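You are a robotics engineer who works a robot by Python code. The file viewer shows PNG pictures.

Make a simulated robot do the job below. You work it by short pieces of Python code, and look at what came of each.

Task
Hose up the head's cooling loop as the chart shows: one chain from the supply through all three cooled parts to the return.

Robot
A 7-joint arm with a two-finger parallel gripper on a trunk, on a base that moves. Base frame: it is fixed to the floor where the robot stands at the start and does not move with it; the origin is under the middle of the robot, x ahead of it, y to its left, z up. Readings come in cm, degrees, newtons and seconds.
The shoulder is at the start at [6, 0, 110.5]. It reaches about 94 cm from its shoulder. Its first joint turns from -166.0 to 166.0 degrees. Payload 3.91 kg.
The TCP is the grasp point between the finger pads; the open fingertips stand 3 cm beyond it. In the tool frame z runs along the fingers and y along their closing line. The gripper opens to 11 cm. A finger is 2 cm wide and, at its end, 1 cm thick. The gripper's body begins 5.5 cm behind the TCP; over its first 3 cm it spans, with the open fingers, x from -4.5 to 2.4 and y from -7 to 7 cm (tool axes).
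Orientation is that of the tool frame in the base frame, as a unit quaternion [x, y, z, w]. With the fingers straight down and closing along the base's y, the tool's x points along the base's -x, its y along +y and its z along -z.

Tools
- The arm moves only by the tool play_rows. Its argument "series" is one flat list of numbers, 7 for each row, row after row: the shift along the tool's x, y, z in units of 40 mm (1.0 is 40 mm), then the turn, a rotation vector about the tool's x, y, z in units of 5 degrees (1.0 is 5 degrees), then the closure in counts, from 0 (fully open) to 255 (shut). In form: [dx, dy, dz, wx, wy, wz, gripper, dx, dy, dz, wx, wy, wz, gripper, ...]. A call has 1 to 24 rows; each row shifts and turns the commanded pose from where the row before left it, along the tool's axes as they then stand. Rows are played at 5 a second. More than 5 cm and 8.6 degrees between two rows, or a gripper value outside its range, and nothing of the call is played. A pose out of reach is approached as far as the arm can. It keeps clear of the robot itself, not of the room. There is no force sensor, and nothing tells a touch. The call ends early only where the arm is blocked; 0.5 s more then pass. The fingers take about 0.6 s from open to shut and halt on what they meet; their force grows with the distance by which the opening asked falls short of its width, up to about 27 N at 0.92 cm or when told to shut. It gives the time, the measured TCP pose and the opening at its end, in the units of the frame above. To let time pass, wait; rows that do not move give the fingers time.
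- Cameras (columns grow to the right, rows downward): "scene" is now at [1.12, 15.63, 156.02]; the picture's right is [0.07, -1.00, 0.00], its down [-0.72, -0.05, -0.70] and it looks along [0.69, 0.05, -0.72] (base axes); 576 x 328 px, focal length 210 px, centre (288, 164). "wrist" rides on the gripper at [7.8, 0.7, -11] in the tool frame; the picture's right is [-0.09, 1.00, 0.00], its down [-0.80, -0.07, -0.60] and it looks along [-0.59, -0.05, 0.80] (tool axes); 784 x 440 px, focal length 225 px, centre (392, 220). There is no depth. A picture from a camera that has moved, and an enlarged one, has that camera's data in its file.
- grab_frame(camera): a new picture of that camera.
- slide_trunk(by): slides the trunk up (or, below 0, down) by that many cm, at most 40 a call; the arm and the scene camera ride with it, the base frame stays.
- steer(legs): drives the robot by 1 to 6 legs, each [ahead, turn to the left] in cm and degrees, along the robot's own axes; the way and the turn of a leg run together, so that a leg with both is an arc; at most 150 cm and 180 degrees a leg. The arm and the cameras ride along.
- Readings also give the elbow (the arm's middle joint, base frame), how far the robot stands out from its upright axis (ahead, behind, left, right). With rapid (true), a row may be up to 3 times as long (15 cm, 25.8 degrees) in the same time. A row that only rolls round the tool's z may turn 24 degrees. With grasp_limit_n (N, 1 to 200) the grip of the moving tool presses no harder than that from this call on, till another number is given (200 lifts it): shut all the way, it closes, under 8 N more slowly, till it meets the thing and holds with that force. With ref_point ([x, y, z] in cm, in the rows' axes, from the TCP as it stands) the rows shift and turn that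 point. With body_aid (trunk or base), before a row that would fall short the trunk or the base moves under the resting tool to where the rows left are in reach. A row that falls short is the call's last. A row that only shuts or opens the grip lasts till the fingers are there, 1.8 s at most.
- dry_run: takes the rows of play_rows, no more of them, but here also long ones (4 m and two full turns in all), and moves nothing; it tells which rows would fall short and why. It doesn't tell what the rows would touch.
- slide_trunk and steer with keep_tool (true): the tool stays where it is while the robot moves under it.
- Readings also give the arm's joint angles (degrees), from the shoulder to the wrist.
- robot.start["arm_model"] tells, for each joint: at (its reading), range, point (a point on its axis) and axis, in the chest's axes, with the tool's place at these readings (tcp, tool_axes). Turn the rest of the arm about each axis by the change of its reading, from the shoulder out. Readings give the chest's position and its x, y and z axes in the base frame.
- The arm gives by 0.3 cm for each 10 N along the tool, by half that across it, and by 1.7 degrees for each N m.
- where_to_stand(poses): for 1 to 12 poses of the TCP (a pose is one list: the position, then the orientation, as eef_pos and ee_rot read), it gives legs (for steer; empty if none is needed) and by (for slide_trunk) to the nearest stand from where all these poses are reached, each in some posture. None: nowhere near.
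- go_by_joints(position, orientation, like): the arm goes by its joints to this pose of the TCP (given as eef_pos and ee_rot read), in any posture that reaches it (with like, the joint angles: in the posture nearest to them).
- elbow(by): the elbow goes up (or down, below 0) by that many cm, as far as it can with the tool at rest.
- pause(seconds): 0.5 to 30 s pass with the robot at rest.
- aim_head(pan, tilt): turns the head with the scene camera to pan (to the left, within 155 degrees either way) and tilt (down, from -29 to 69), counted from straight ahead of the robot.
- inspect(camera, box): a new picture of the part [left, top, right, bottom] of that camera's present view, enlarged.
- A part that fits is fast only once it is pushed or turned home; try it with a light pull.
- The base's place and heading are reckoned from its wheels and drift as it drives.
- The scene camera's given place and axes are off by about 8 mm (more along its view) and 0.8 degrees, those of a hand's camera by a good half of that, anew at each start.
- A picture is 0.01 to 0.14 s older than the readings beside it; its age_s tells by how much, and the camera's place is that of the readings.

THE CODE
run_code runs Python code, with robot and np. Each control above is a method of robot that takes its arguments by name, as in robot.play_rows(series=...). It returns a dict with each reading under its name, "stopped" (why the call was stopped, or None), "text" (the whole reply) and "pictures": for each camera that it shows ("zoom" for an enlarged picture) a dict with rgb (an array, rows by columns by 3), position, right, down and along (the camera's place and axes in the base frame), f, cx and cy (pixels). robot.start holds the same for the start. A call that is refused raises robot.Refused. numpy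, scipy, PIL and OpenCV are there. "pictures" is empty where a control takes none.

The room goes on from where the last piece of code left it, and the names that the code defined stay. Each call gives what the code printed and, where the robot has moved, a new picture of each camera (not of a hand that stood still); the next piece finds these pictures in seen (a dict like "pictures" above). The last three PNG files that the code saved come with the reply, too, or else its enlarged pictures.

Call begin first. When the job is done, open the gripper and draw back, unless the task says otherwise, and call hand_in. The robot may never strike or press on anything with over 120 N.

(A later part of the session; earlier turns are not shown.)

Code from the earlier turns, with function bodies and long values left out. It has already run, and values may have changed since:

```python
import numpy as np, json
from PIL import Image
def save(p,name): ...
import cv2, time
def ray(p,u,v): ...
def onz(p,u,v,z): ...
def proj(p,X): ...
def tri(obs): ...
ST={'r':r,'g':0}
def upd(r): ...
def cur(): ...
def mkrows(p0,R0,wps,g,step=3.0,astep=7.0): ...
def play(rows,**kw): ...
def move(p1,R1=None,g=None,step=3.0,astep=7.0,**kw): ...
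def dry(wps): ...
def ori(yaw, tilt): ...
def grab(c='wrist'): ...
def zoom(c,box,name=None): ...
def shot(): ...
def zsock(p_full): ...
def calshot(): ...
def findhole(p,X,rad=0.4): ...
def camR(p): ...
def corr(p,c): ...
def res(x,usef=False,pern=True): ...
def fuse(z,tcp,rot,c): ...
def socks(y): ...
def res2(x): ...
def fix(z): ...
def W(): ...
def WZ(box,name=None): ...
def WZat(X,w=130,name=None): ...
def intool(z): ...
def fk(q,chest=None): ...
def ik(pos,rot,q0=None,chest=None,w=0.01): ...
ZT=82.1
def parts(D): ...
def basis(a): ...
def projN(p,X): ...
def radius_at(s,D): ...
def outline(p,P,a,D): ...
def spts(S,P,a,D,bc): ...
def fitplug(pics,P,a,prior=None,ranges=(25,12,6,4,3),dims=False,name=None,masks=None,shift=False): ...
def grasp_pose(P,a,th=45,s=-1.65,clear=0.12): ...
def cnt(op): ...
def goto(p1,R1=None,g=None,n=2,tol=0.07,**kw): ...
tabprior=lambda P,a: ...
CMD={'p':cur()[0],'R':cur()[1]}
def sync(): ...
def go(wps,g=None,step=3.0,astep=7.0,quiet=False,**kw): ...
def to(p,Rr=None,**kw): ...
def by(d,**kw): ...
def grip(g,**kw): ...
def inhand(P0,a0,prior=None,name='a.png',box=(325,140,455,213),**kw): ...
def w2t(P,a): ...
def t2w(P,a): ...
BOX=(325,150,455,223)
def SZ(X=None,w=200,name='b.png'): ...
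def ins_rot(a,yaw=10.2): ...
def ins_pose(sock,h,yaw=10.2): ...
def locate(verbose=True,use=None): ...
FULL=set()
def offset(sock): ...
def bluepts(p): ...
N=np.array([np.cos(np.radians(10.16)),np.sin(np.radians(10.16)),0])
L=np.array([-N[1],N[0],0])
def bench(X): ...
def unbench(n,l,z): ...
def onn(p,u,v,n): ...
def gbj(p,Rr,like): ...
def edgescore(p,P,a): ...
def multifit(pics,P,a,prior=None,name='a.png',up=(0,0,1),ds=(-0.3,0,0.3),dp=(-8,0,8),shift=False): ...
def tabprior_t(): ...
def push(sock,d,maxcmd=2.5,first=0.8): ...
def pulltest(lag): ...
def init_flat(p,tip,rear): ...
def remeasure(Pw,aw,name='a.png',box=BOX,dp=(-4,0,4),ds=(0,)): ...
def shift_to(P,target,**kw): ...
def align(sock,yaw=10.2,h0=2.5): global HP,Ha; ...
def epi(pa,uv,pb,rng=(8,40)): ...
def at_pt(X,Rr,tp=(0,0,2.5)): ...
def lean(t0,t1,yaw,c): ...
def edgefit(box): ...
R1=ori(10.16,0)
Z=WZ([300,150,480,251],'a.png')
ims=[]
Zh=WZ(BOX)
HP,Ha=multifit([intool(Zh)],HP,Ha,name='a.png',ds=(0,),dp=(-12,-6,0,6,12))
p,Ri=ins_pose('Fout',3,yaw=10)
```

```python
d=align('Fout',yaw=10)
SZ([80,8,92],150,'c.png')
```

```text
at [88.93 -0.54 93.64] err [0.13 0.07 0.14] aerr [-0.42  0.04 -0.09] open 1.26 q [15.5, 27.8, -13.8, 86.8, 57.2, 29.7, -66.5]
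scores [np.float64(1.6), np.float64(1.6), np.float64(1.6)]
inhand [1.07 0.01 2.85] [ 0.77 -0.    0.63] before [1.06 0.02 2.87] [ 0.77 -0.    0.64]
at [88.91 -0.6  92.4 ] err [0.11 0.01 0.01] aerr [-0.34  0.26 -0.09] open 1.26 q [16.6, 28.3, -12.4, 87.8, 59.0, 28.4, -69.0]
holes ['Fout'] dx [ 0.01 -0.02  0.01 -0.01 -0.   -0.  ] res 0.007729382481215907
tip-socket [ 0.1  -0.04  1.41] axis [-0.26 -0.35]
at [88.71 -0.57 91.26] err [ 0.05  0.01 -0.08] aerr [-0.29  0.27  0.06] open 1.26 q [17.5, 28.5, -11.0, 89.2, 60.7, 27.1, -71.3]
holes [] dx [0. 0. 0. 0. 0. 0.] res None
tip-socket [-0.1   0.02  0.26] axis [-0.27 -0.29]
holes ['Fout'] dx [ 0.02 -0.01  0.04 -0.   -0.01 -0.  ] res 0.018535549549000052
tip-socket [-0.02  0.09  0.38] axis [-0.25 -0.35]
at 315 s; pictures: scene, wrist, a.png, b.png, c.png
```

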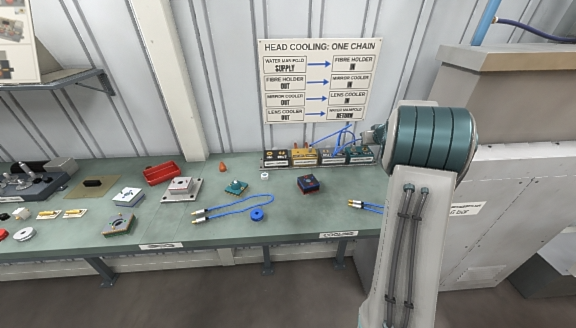

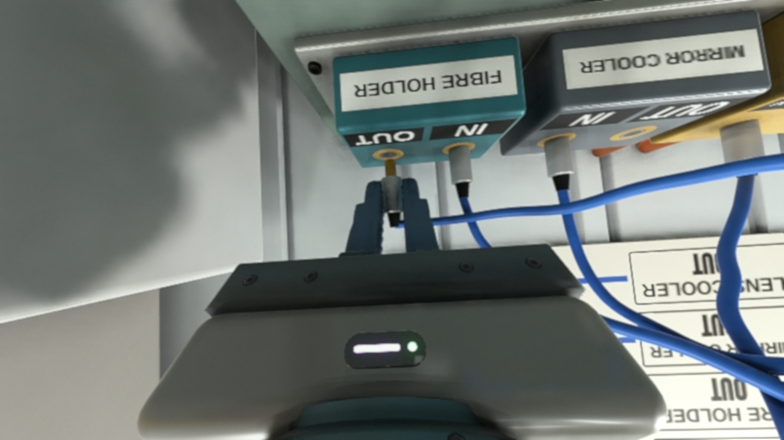

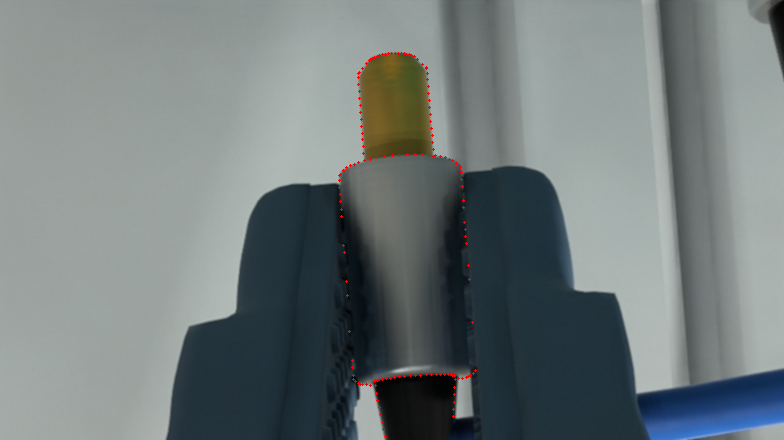

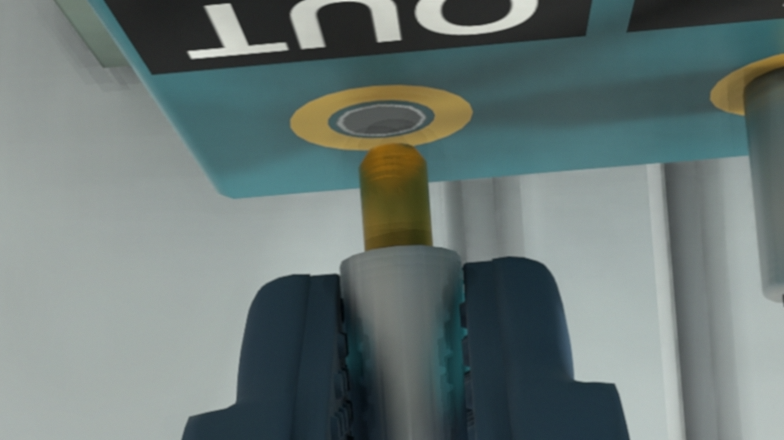

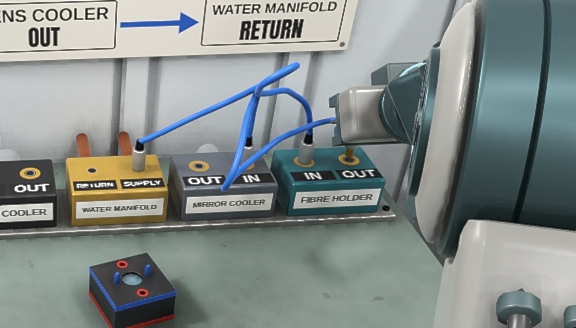

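```python
by([0.0,-0.1,0],quiet=True); d,ax=offset('Fout'); WZ([325,135,455,208],'b.png')
d,lag=push('Fout',d)
```

```text
holes [] dx [0. 0. 0. 0. 0. 0.] res None
tip-socket [ 0.01 -0.15  0.33] axis [-0.26 -0.34]
cmd -0.47 depth [ 0.06 -0.02 -0.24] lag 0.23 open 1.26
cmd -0.75 depth [-0.09 -0.14 -0.41] lag 0.34 open 1.26
cmd -1.03 depth [-0.03 -0.02 -0.7 ] lag 0.34 open 1.26
cmd -1.31 depth [-0.06 -0.11 -0.79] lag 0.53 open 1.26
cmd -1.59 depth [-0.03 -0.08 -0.78] lag 0.82 open 1.26
cmd -1.87 depth [-0.05 -0.06 -0.85] lag 1.02 open 1.26
cmd -2.15 depth [-0.08 -0.06 -1.34] lag 0.82 open 1.26
at 321 s; pictures: scene, wrist, b.png, a.png
```

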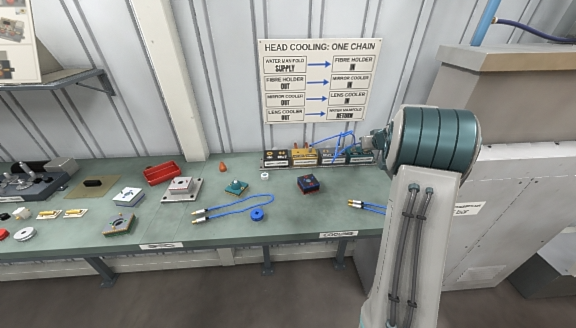

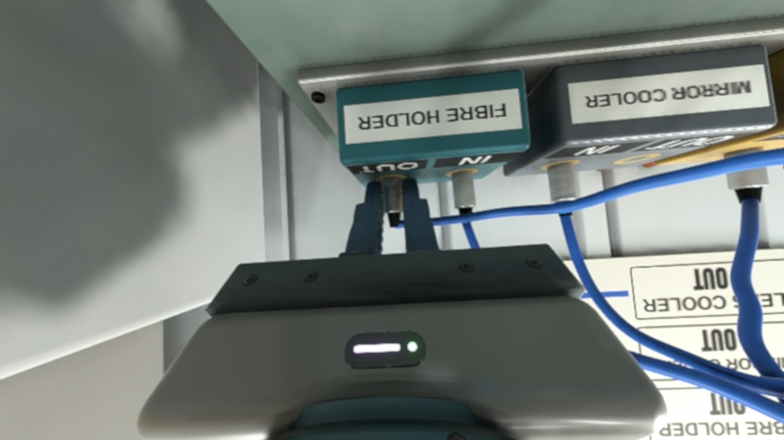

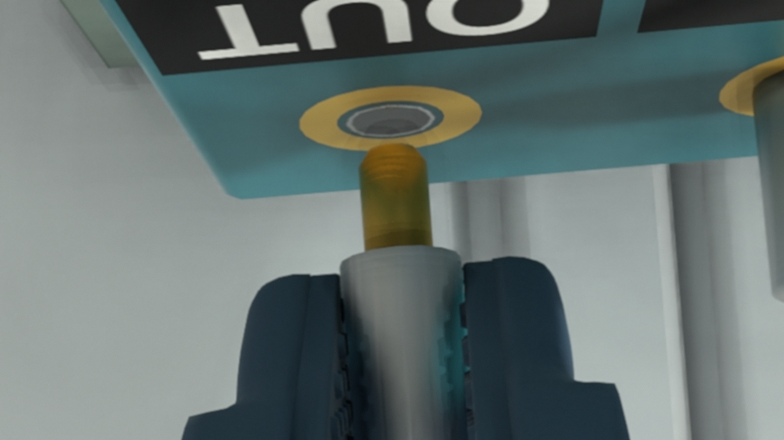

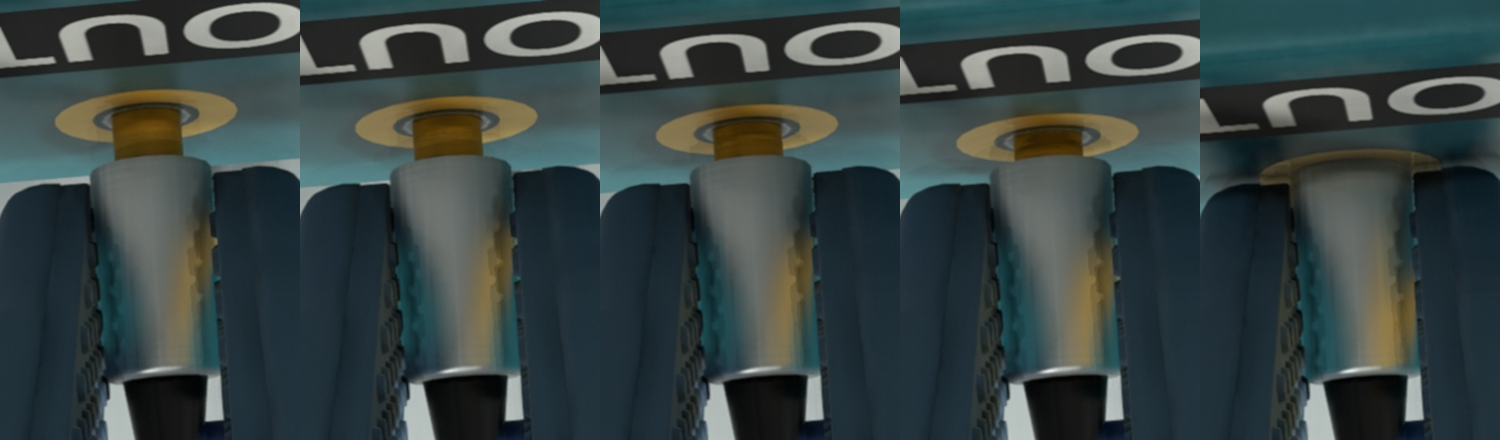

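```python
by([0,0,0.8],step=0.2)
grip(cnt(1.9))
by(-N*0.2+[0,0,0.4],step=0.2)
grip(255)
A=WZ(BOX)['rgb'][:,250:550]
by([0,0,-0.7],step=0.15); B=WZ(BOX)['rgb'][:,250:550]
by([0,0,1.0],step=0.2); C=WZ(BOX)['rgb'][:,250:550]
by([0,0,-0.3],quiet=True)
grip(cnt(2.3)); FULL.add('Fout'); D_=WZ(BOX)['rgb'][:,250:550]
Image.fromarray(np.hstack([A,B,C,D_])).save('a.png')
```

```text
at [88.74 -0.66 89.66] err [0.   0.04 0.  ] aerr [-0.15  0.54  0.26] open 1.26 q [19.1, 29.6, -8.9, 90.1, 63.1, 25.7, -74.7]
opening 1.88
at [88.6  -0.84 89.95] err [ 0.06 -0.1  -0.11] aerr [-0.05 -0.12  0.17] open 1.84 q [19.5, 29.1, -8.6, 90.4, 63.5, 25.6, -75.3]
opening 1.26
at [88.61 -0.6  90.09] err [0.07 0.14 0.73] aerr [-0.13 -0.9   0.22] open 1.26 q [18.8, 29.2, -9.5, 91.0, 66.8, 25.5, -78.3]
at [88.63 -0.66 90.04] err [ 0.09  0.08 -0.32] aerr [-0.12  0.13  0.27] open 1.26 q [17.9, 29.2, -10.8, 90.3, 64.5, 26.6, -75.5]
opening 2.26
at 329 s; pictures: scene, wrist, a.png
```

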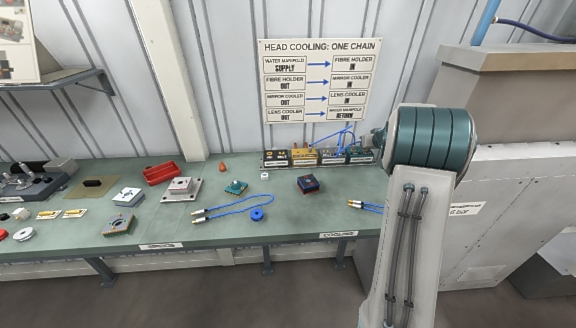

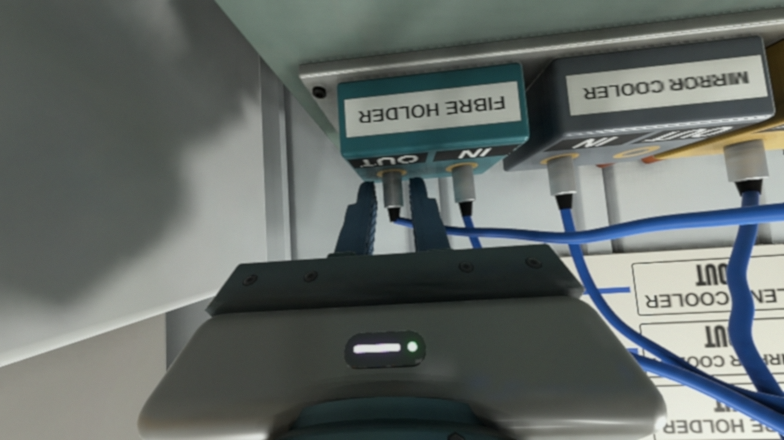

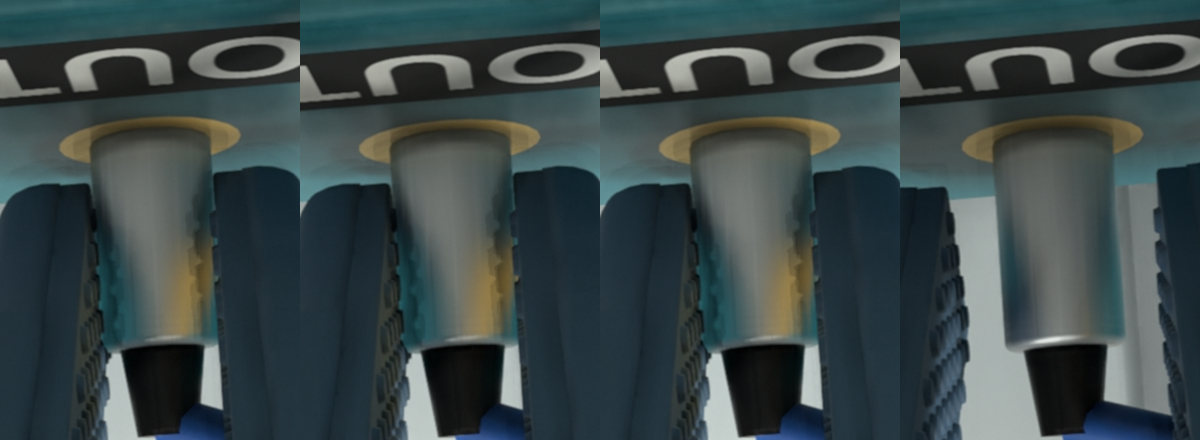

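```python
by(-N*4+[0,0,1.5],step=0.8)
by(-N*6-L*1+[0,0,2],step=1.5)
Wa=W(); save(Wa,'a.png')
to([64,-4,98],ori(35,35),step=2,astep=5)
Wb=W()
Ss=SZ([80,14,92],130,'b.png')
SZ([62,22,82],280,'c.png')
```

```text
at [84.65 -1.38 91.58] err [0.05 0.06 0.02] aerr [-0.07  0.03 -0.35] open 2.26 q [19.6, 23.1, -10.1, 97.5, 65.7, 26.2, -78.6]
at [78.95 -3.6  93.62] err [ 0.08 -0.11  0.06] aerr [-0.07  0.03 -0.35] open 2.26 q [23.0, 15.3, -10.6, 105.4, 65.7, 29.0, -82.3]
at [64.1  -3.87 97.9 ] err [ 0.1   0.13 -0.1 ] aerr [-0.36 -0.12 -0.11] open 2.26 q [27.0, 2.4, -16.2, 107.9, 37.9, 60.5, -83.7]
at 334 s; pictures: scene, wrist, a.png, b.png, c.png
```

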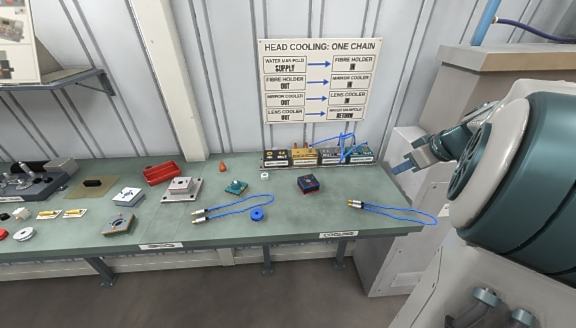

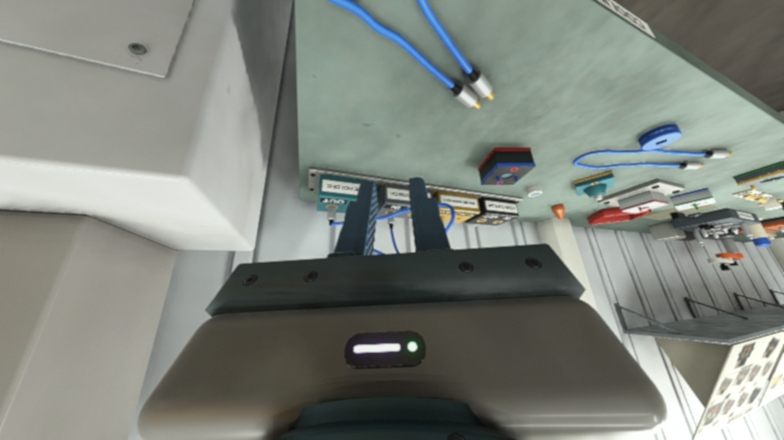

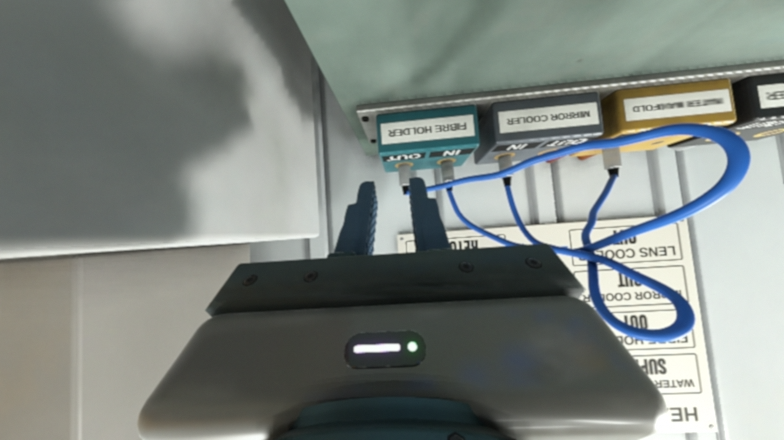

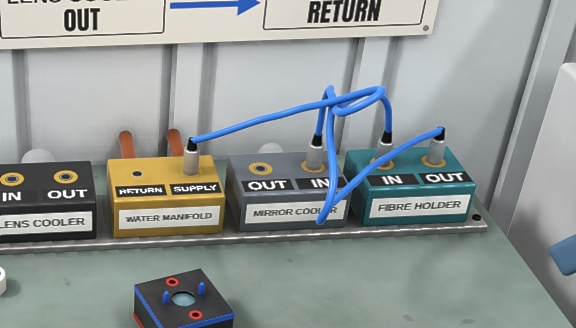

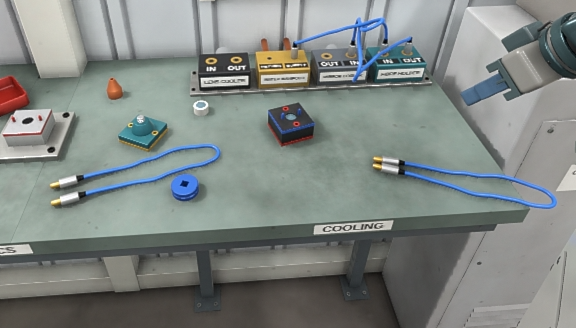

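```python
wps=[(np.array([58,-2,98.]),ori(-30,10)),(np.array([60,0,96.]),ori(-100,-25)),(np.array([63.5,0.5,90.5]),ori(-100,-45))]
print(dry(wps))
go(wps,step=2,astep=6)
Wa=W(); Za=WZat([64,4,82.8],200,'a.png')
```

```text
every row is in reach
at [63.61  0.63 90.5 ] err [0.11 0.13 0.  ] aerr [-0.28 -0.   -0.11] open 2.26 q [33.9, 17.9, -9.4, 104.4, 44.0, 82.1, 51.5]
at 340 s; pictures: scene, wrist, a.png
```

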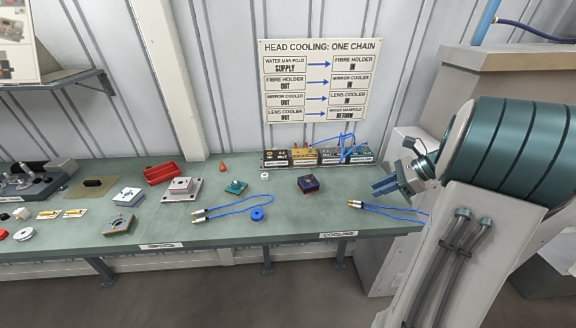

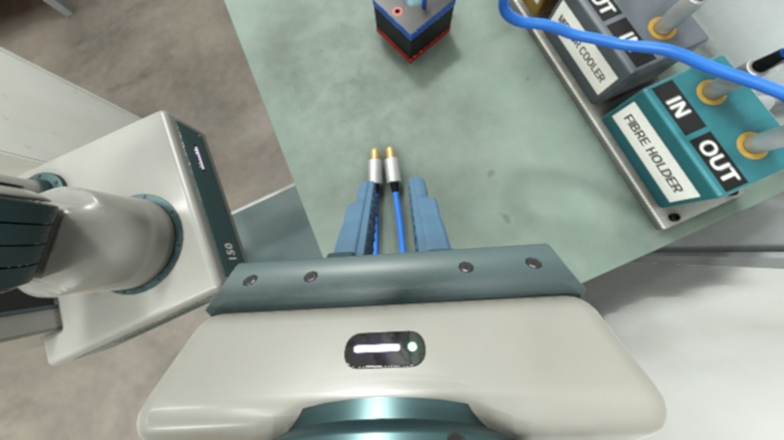

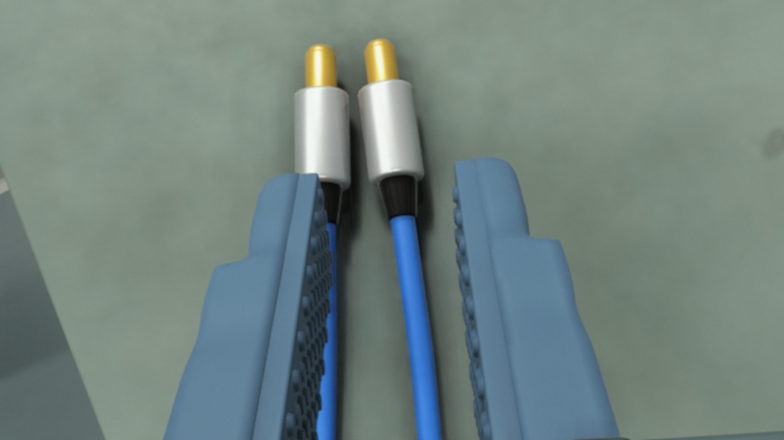

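```python
P,a,l=init_flat(Za,(379,42),(402,214)); PD2,aD2=multifit([Za],P,a,prior=tabprior,ds=(0,),dp=(0,),name=None); print(l,PD2,aD2)
P,a,l=init_flat(Za,(320,47),(325,222)); PD1,aD1=P,a; print(l,PD1,aD1)
H2=[onz(Za,*uv,82.55) for uv in [(412,280),(421,350),(429,430)]]; H1=[onz(Za,*uv,82.55) for uv in [(328,350),(326,430)]]; print(np.array(H2),np.array(H1))
hd=H2[0]-H2[2]; hd/=np.linalg.norm(hd)
pg,Rg=grasp_pose(H2[1],hd,th=55,s=-0.2,clear=0.1); print(pg,np.linalg.norm(H2[1]-(PD2-3.4*aD2)))
grip(cnt(1.6))
to(pg+[0,0,2],Rg,step=1.2); WZ([300,120,480,221],'a.png')
```

```text
scores [np.float64(1.66)]
4.5828902266177645 [64.64  7.49 82.68] [ 0.11  0.99 -0.04]
4.6319582162885835 [63.05  7.78 82.82] [0.2  0.98 0.  ]
[[64.12  2.54 82.55]
 [63.91  0.79 82.55]
 [63.62 -1.15 82.55]] [[61.68  1.35 82.55]
 [61.18 -0.55 82.55]]
[63.76 -0.3  85.23] 3.3549007010607705
opening 1.56
at [63.96 -0.35 87.3 ] err [ 0.2  -0.05  0.07] aerr [-0.36  0.03  0.11] open 1.56 q [30.7, 18.9, -10.1, 104.7, 36.5, 75.0, 52.1]
at 342 s; pictures: scene, wrist, a.png
```

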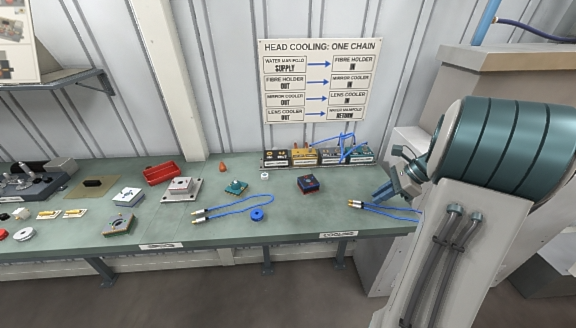

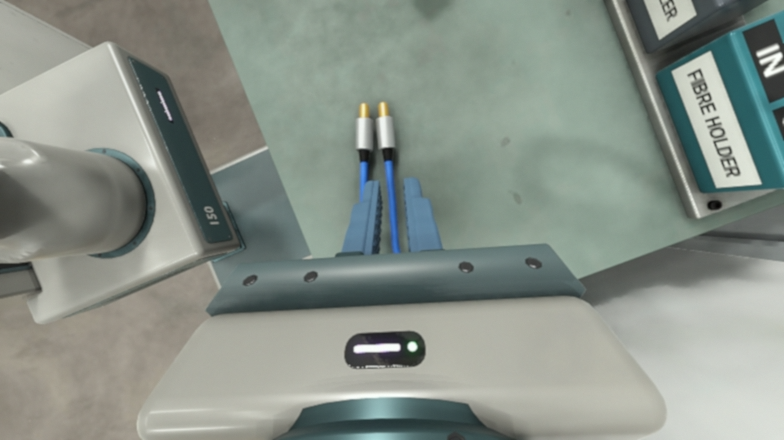

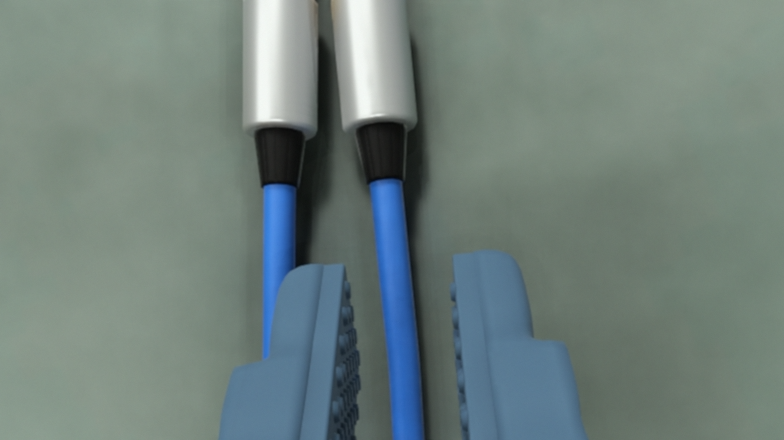

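```python
by([0,0,-2.12],step=0.5)
grip(255,grasp_limit_n=6)
by([0.8,0,2.5],step=0.6)
WZ([300,90,480,191],'a.png'); SZ([64,4,84],96,'b.png')
```

```text
at [63.94 -0.35 85.01] err [ 0.18 -0.05 -0.1 ] aerr [-0.45 -0.09  0.24] open 1.56 q [30.9, 20.4, -9.9, 106.4, 37.3, 72.5, 50.0]
opening 0.59
at [64.6  -0.48 87.63] err [ 0.04 -0.18  0.02] aerr [-0.45 -0.09  0.24] open 0.59 q [30.4, 19.6, -10.1, 103.0, 36.6, 75.7, 52.9]
at 346 s; pictures: scene, wrist, a.png, b.png
```

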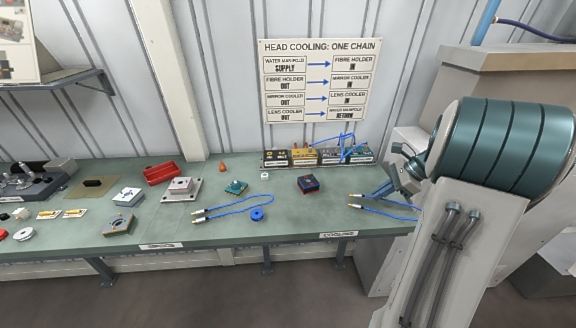

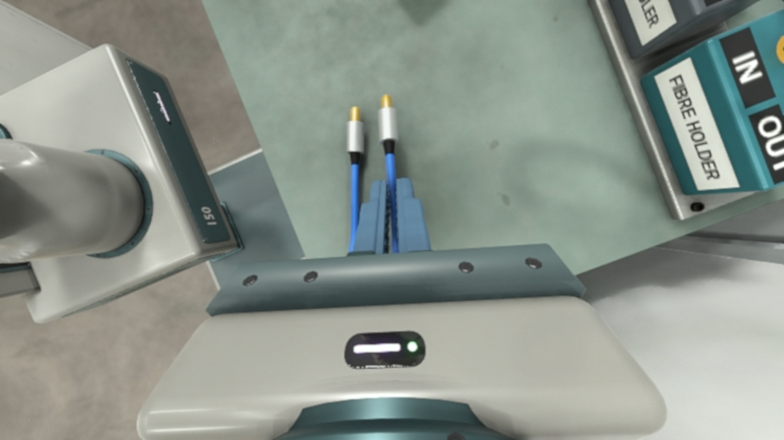

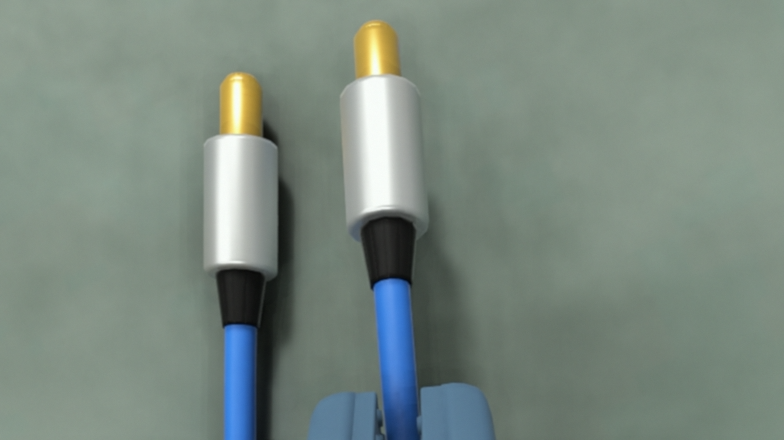

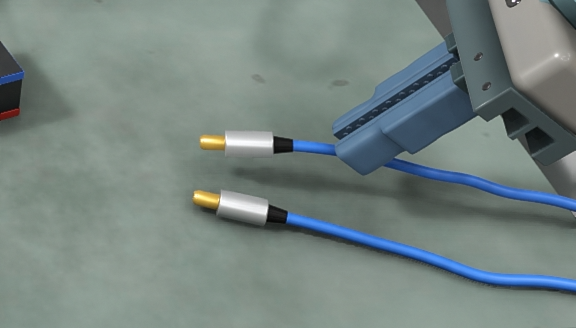

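```python
by([2.4,0,-1.5],step=0.6); by([0,0,-0.85],step=0.4)
grip(cnt(2.6),grasp_limit_n=200)
by([0,0,3],step=1.0)
pg,Rg=grasp_pose(PD1,aD1,th=45)
to(pg+[0,0,2.5],Rg,step=1.2,astep=5)
Za=WZ([300,130,480,231],'b.png')
```

```text
at [67.16 -0.42 86.2 ] err [ 0.2  -0.12  0.09] aerr [-0.45 -0.09  0.24] open 0.59 q [29.9, 23.5, -9.5, 99.7, 37.5, 74.8, 53.3]
at [67.11 -0.38 85.27] err [ 0.15 -0.08  0.01] aerr [-0.45 -0.09  0.24] open 0.59 q [29.9, 24.1, -9.4, 100.3, 37.8, 73.8, 52.6]
opening 2.55
at [67.16 -0.38 88.38] err [ 0.2  -0.08  0.12] aerr [-0.45 -0.09  0.24] open 2.55 q [29.7, 22.1, -9.7, 98.1, 36.9, 77.2, 55.2]
at [62.65  4.79 87.53] err [ 0.21  0.01 -0.02] aerr [-0.24 -0.19 -0.16] open 2.55 q [30.7, 15.6, -8.0, 113.2, 47.1, 73.9, 50.6]
at 352 s; pictures: scene, wrist, b.png
```

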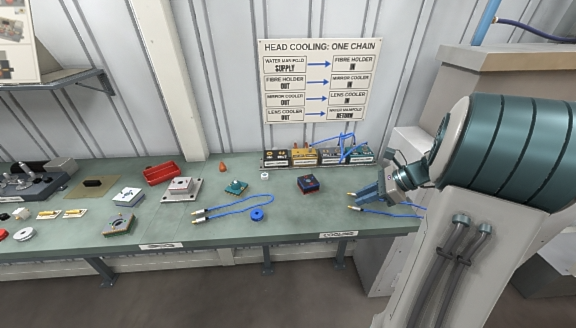

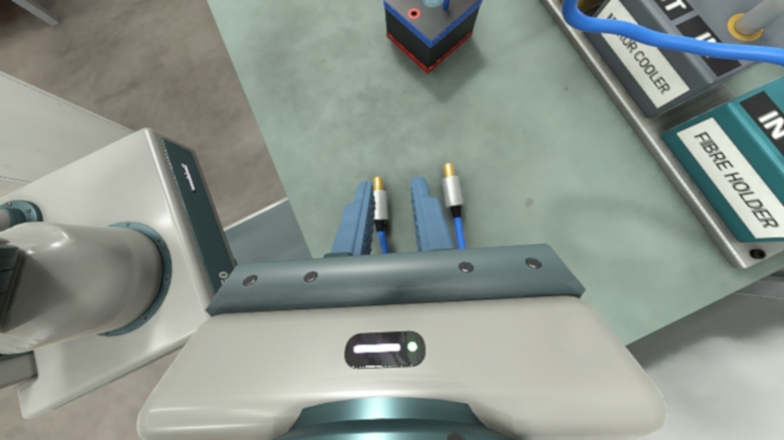

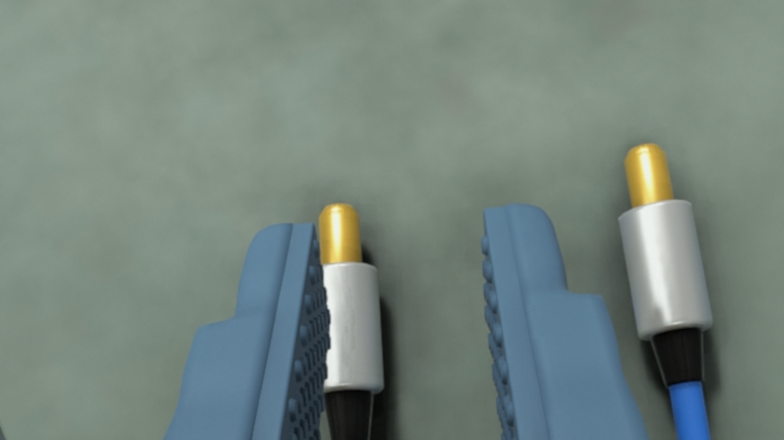

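```python
t=onz(Za,339,207,ZT+.72); b=onz(Za,348,391,ZT+.72); aD1=(t-b)/np.linalg.norm(t-b); PD1=t-aD1*1.2; print(PD1,aD1,np.linalg.norm(t-b))
def approach(Pw,aw,th=45,h=2.2):
    pg,Rg=grasp_pose(Pw,aw,th=th); err=cur()[0]-CMD['p']
    to(pg+[0,0,h]-err,Rg,step=1.0,astep=4)
    return remeasure(Pw,aw,ds=(-.2,0,.2),dp=(0,),box=(325,158,455,231))
def descend(P,Pw,aw,th=45):
    pg,Rg=grasp_pose(Pw,aw,th=th,clear=0.1)
    tgt=Rg.inv().apply([Pw[0],Pw[1],ZT+0.72]-pg)
    p,Rr=cur(); Rn=(Rg*Rr.inv())*CMD['R']
    pn=CMD['p']+(p+Rr.apply(P)-Rg.apply(tgt))-p
    to([pn[0],pn[1],CMD['p'][2]-0.4],Rn,step=0.5,astep=3,quiet=True); to(pn,Rn,step=0.45)
    print('target',tgt); return remeasure(Pw,aw)
P,a,PD1,aD1=approach(PD1,aD1)
P,a,PD1,aD1=descend(P,PD1,aD1)
```

```text
[62.01  7.96 82.82] [0.21 0.98 0.  ] 3.6329781088409208
at [61.3   4.96 87.33] err [0.15 0.   0.06] aerr [-0.3  -0.07 -0.03] open 2.55 q [31.0, 14.1, -8.3, 116.0, 47.3, 73.0, 49.6]
scores [np.float64(1.74), np.float64(1.73), np.float64(1.71)]
tool [-1.08  0.    5.26] [0.72 0.   0.7 ] world [61.94  7.82 82.83] [0.21 0.98 0.01]
at [61.28  4.78 84.98] err [ 0.15 -0.05  0.  ] aerr [ 0.1  -0.11  0.18] open 2.55 q [31.5, 16.6, -8.3, 117.4, 48.5, 71.3, 46.3]
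target [0.61 0.   3.73]
scores [np.float64(1.7), np.float64(1.7), np.float64(1.7)]
tool [0.64 0.02 3.73] [0.71 0.   0.71] world [61.95  7.81 82.82] [0.21 0.98 0.01]
at 355 s; pictures: scene, wrist, a.png
```

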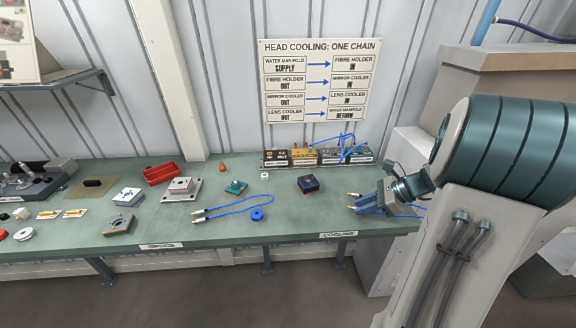

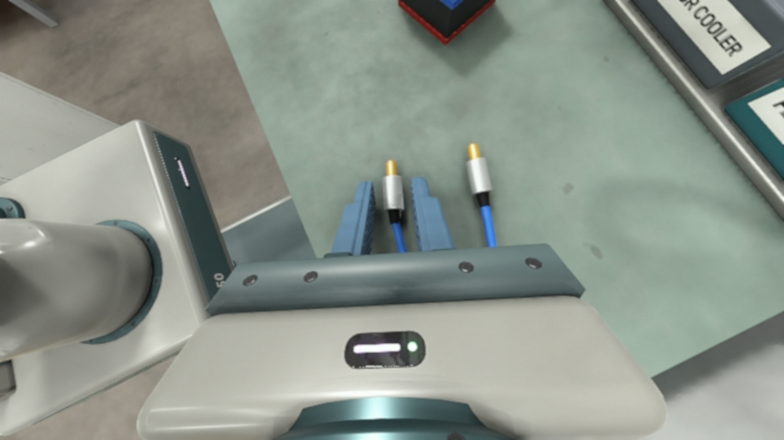

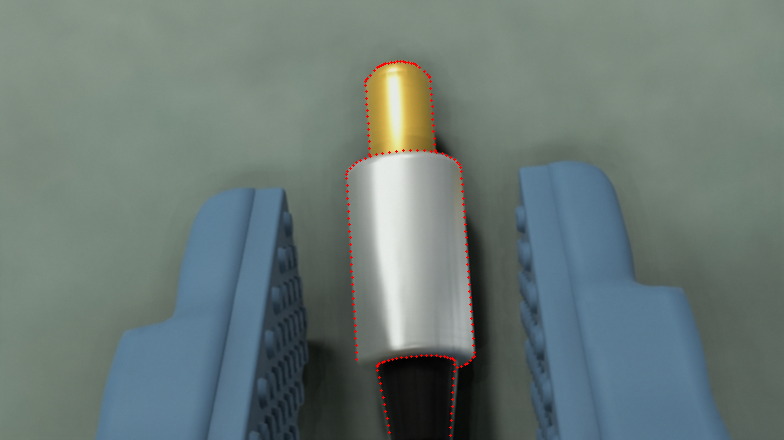

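```python
grip(cnt(1.7)); grip(255)
by([0,0,3],step=1.0)
Z=WZ(BOX); HP,Ha=multifit([intool(Z)],P,a,name='a.png',ds=(0,),dp=(-4,0,4)); print(HP,Ha,ST['r']['opening'])
to([61,12,90.5],ori(-75,-10),step=1.2,astep=4)
SZ([66,6,88],190,'b.png')
to([64,19,92.5],ori(-35,25),step=1.2,astep=4)
SZ([66,10,88],190,'c.png')
```

```text
opening 1.66
opening 1.22
at [61.13  4.82 87.87] err [-0.   -0.01 -0.11] aerr [ 0.1  -0.11  0.18] open 1.22 q [31.2, 13.8, -8.6, 115.4, 47.1, 74.3, 50.0]
scores [np.float64(1.58), np.float64(1.58), np.float64(1.58)]
[ 0.65 -0.02  3.77] [ 0.72 -0.02  0.7 ] 1.22
at [61.27 12.04 90.52] err [0.27 0.04 0.02] aerr [-0.4  -0.16  0.24] open 1.22 q [12.2, 6.6, -0.8, 109.6, 10.0, 67.0, 68.5]
at [64.1  19.19 92.59] err [0.1  0.19 0.09] aerr [-0.24  0.    0.02] open 1.21 q [-1.8, 3.0, 8.5, 113.4, -27.0, 52.4, 70.7]
at 364 s; pictures: scene, wrist, a.png, b.png, c.png
```

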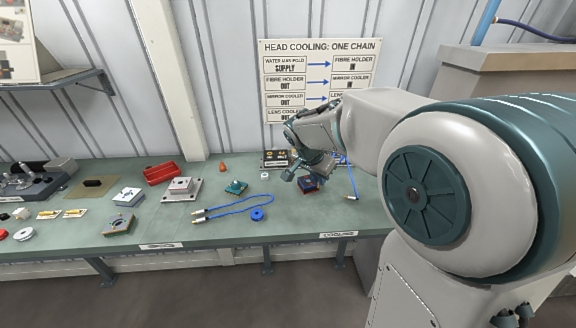

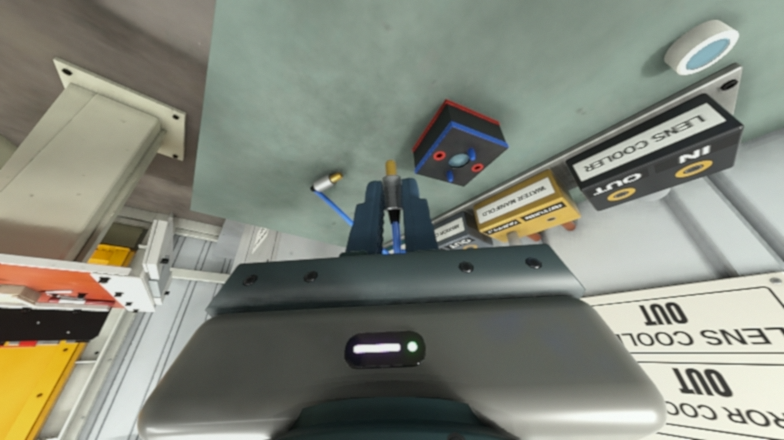

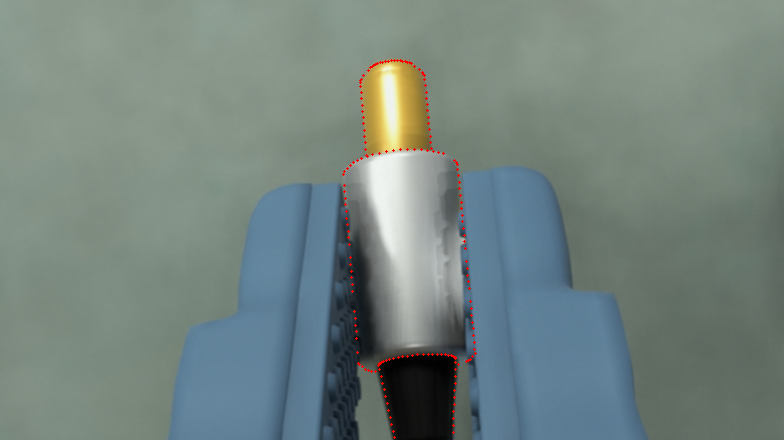

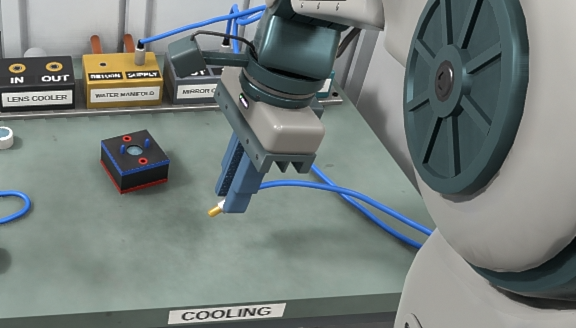

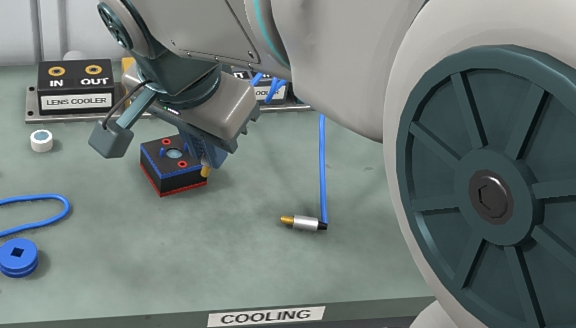

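```python
to([60,16,91],ori(-70,-5),step=1.2,astep=4)
SZ([66,6,88],190,'a.png')
to([59,12,88],ori(-85,-38),step=1.0,astep=4)
SZ([66,6,88],190,'b.png')
```

```text
at [60.11 16.1  90.94] err [ 0.11  0.1  -0.06] aerr [-0.46 -0.06  0.05] open 1.21 q [6.7, 4.7, 2.1, 110.8, 4.7, 65.7, 74.1]
at [59.12 11.87 88.1 ] err [ 0.12 -0.13  0.1 ] aerr [-0.26  0.15 -0.23] open 1.22 q [21.5, 10.5, -5.3, 116.4, 37.8, 72.9, 51.3]
at 372 s; pictures: scene, wrist, a.png, b.png
```

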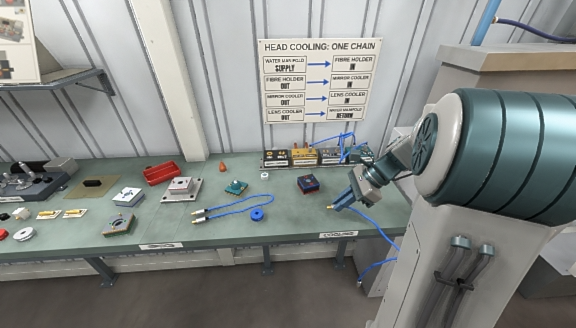

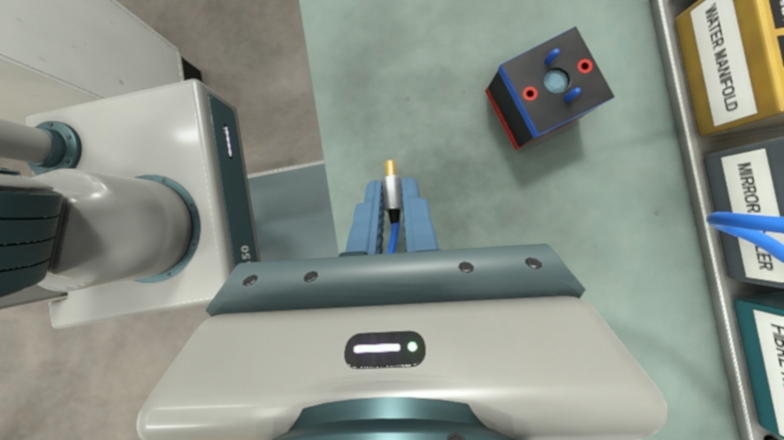

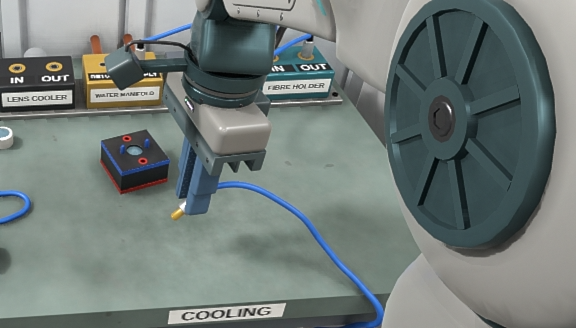

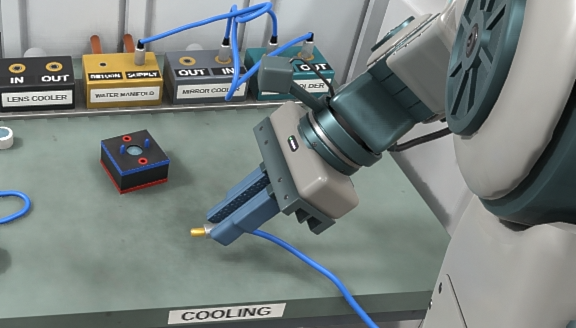

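```python
zoom('scene',[300,180,460,300],'a.png')
```

```text
at 375 s; pictures: a.png
```

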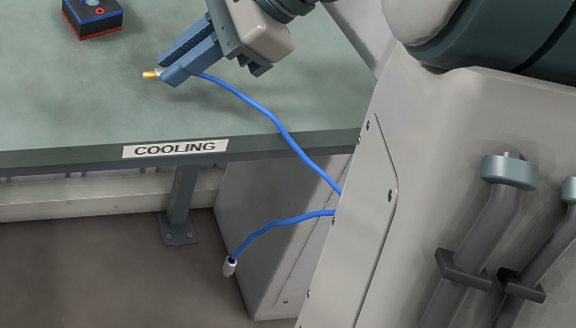

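```python
R1=ori(-85,-30)
print(dry([(np.array([51,12,92.]),R1),(np.array([51,12,118.]),R1)]))
to([51,12,92],R1,step=0.8)
zoom('scene',[280,160,480,310],'a.png')
to([51,12,106],R1,step=1.0)
zoom('scene',[280,120,480,270],'b.png')
```

```text
every row is in reach
at [51.13 11.99 92.03] err [ 0.13 -0.01  0.03] aerr [-0.29 -0.15 -0.08] open 1.21 q [20.3, -5.8, -5.3, 125.2, 28.5, 73.5, 59.0]
at [ 51.09  12.13 105.9 ] err [ 0.09  0.13 -0.1 ] aerr [-0.31 -0.02  0.03] open 1.21 q [19.8, -10.2, -4.9, 105.7, 27.1, 94.2, 70.9]
at 383 s; pictures: scene, wrist, a.png, b.png
```

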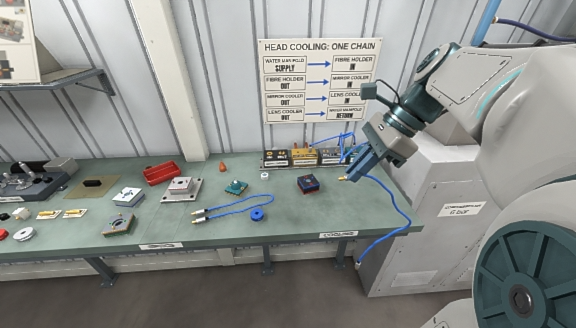

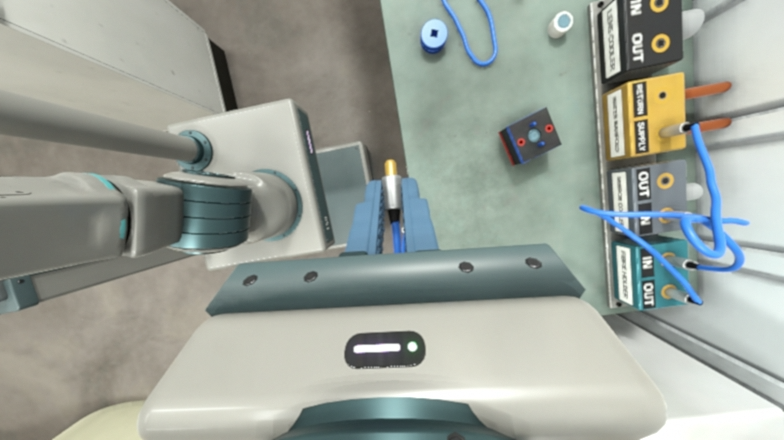

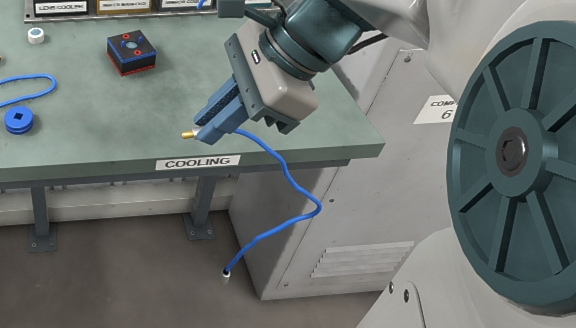

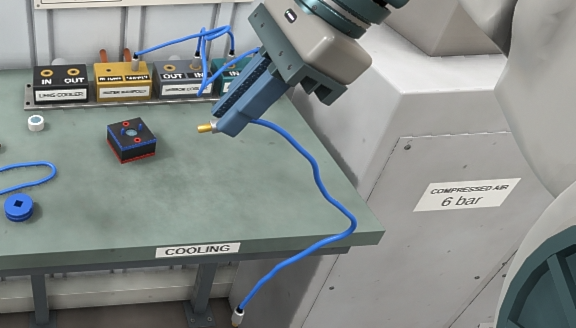

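```python
Sa=zoom('scene',[280,130,480,280],'a.png'); pa=cur()[0]
print(dry([(np.array([51,12,122.]),R1)]))
to([51,12,121],ori(-85,-25),step=1.0); upd(robot.pause(seconds=1))
Sb=zoom('scene',[280,80,480,230],'b.png'); pb=cur()[0]
```

```text
every row is in reach
at [ 51.1   12.12 121.07] err [0.1  0.12 0.07] aerr [-0.22 -0.19 -0.06] open 1.21 q [8.0, -5.3, -13.0, 74.2, 25.2, 115.3, 85.0]
at 388 s; pictures: scene, wrist, a.png, b.png
```

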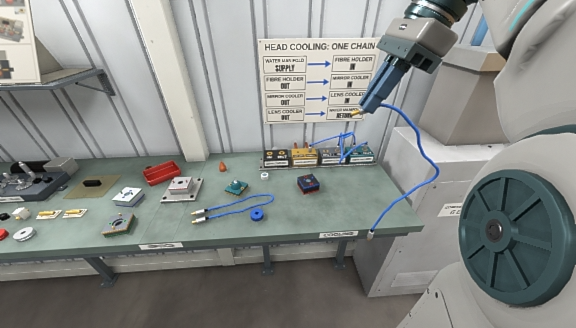

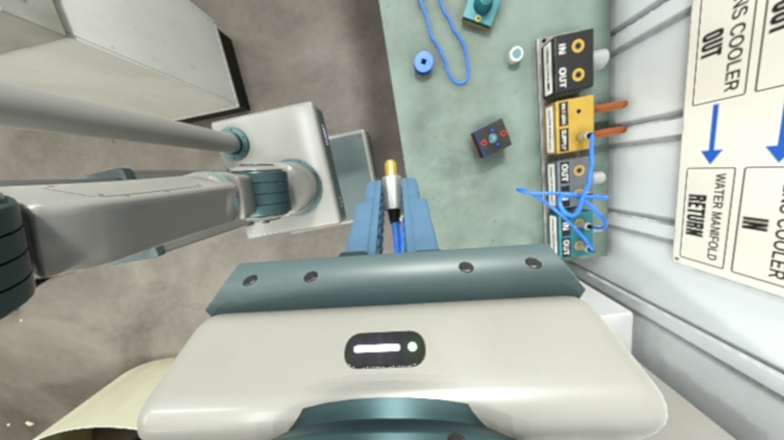

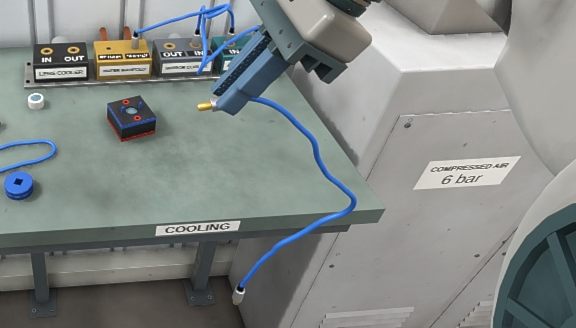

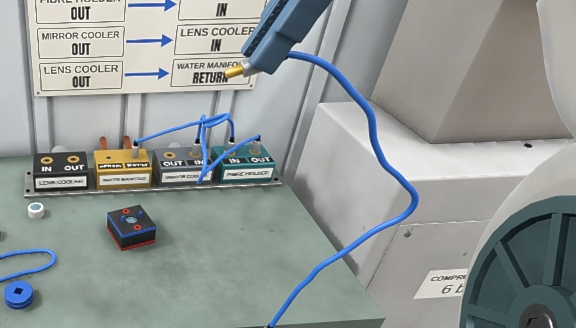

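```python
S=grab('scene'); p,Rr=cur(); ny=Rr.apply([0,1,0])
def onplane(S,uv,p0,n):
    o,d=ray(S,*uv); return o+d*((p0-o)@n)/(d@n)
for nm,uv in [('D1 tip',(353,114)),('U',(438,173)),('D2 relief',(374,229)),('D2 tip',(369,241))]: print(nm,onplane(S,uv,p,ny))
print(t2w(HP+1.25*Ha,Ha))
```

```text
D1 tip [ 50.83  15.46 117.8 ]
U [ 52.68  -5.14 104.51]
D2 relief [51.95  3.88 85.04]
D2 tip [51.96  3.98 79.54]
(array([ 50.78,  15.47, 117.47]), array([-0.1 ,  0.94, -0.34]))
at 388 s; pictures: none, as the robot has not moved
```

```python
r=upd(robot.slide_trunk(by=10)); CMD['p']=CMD['p']+[0,0,10]; print(r['eef_pos'],r['joint angles'])
R1=ori(-80,-25)
to([60,26,129],R1,step=0.8); upd(robot.pause(seconds=2))
def hang():
    S=grab('scene'); Image.fromarray(cv2.resize(S['rgb'],None,fx=2,fy=2,interpolation=cv2.INTER_CUBIC)).save('a.png'); return S
S=hang(); Zs=SZ([62,18,88],130,'b.png')
```

```text
[50.97, 12.16, 130.99] [5.0, -5.5, -15.5, 74.5, 24.8, 114.9, 85.2]
at [ 60.2   26.08 128.84] err [ 0.2   0.08 -0.16] aerr [-0.25  0.09 -0.  ] open 1.21 q [-4.2, 9.0, -6.1, 61.9, 27.1, 107.6, 97.9]
at 397 s; pictures: scene, wrist, a.png, b.png
```

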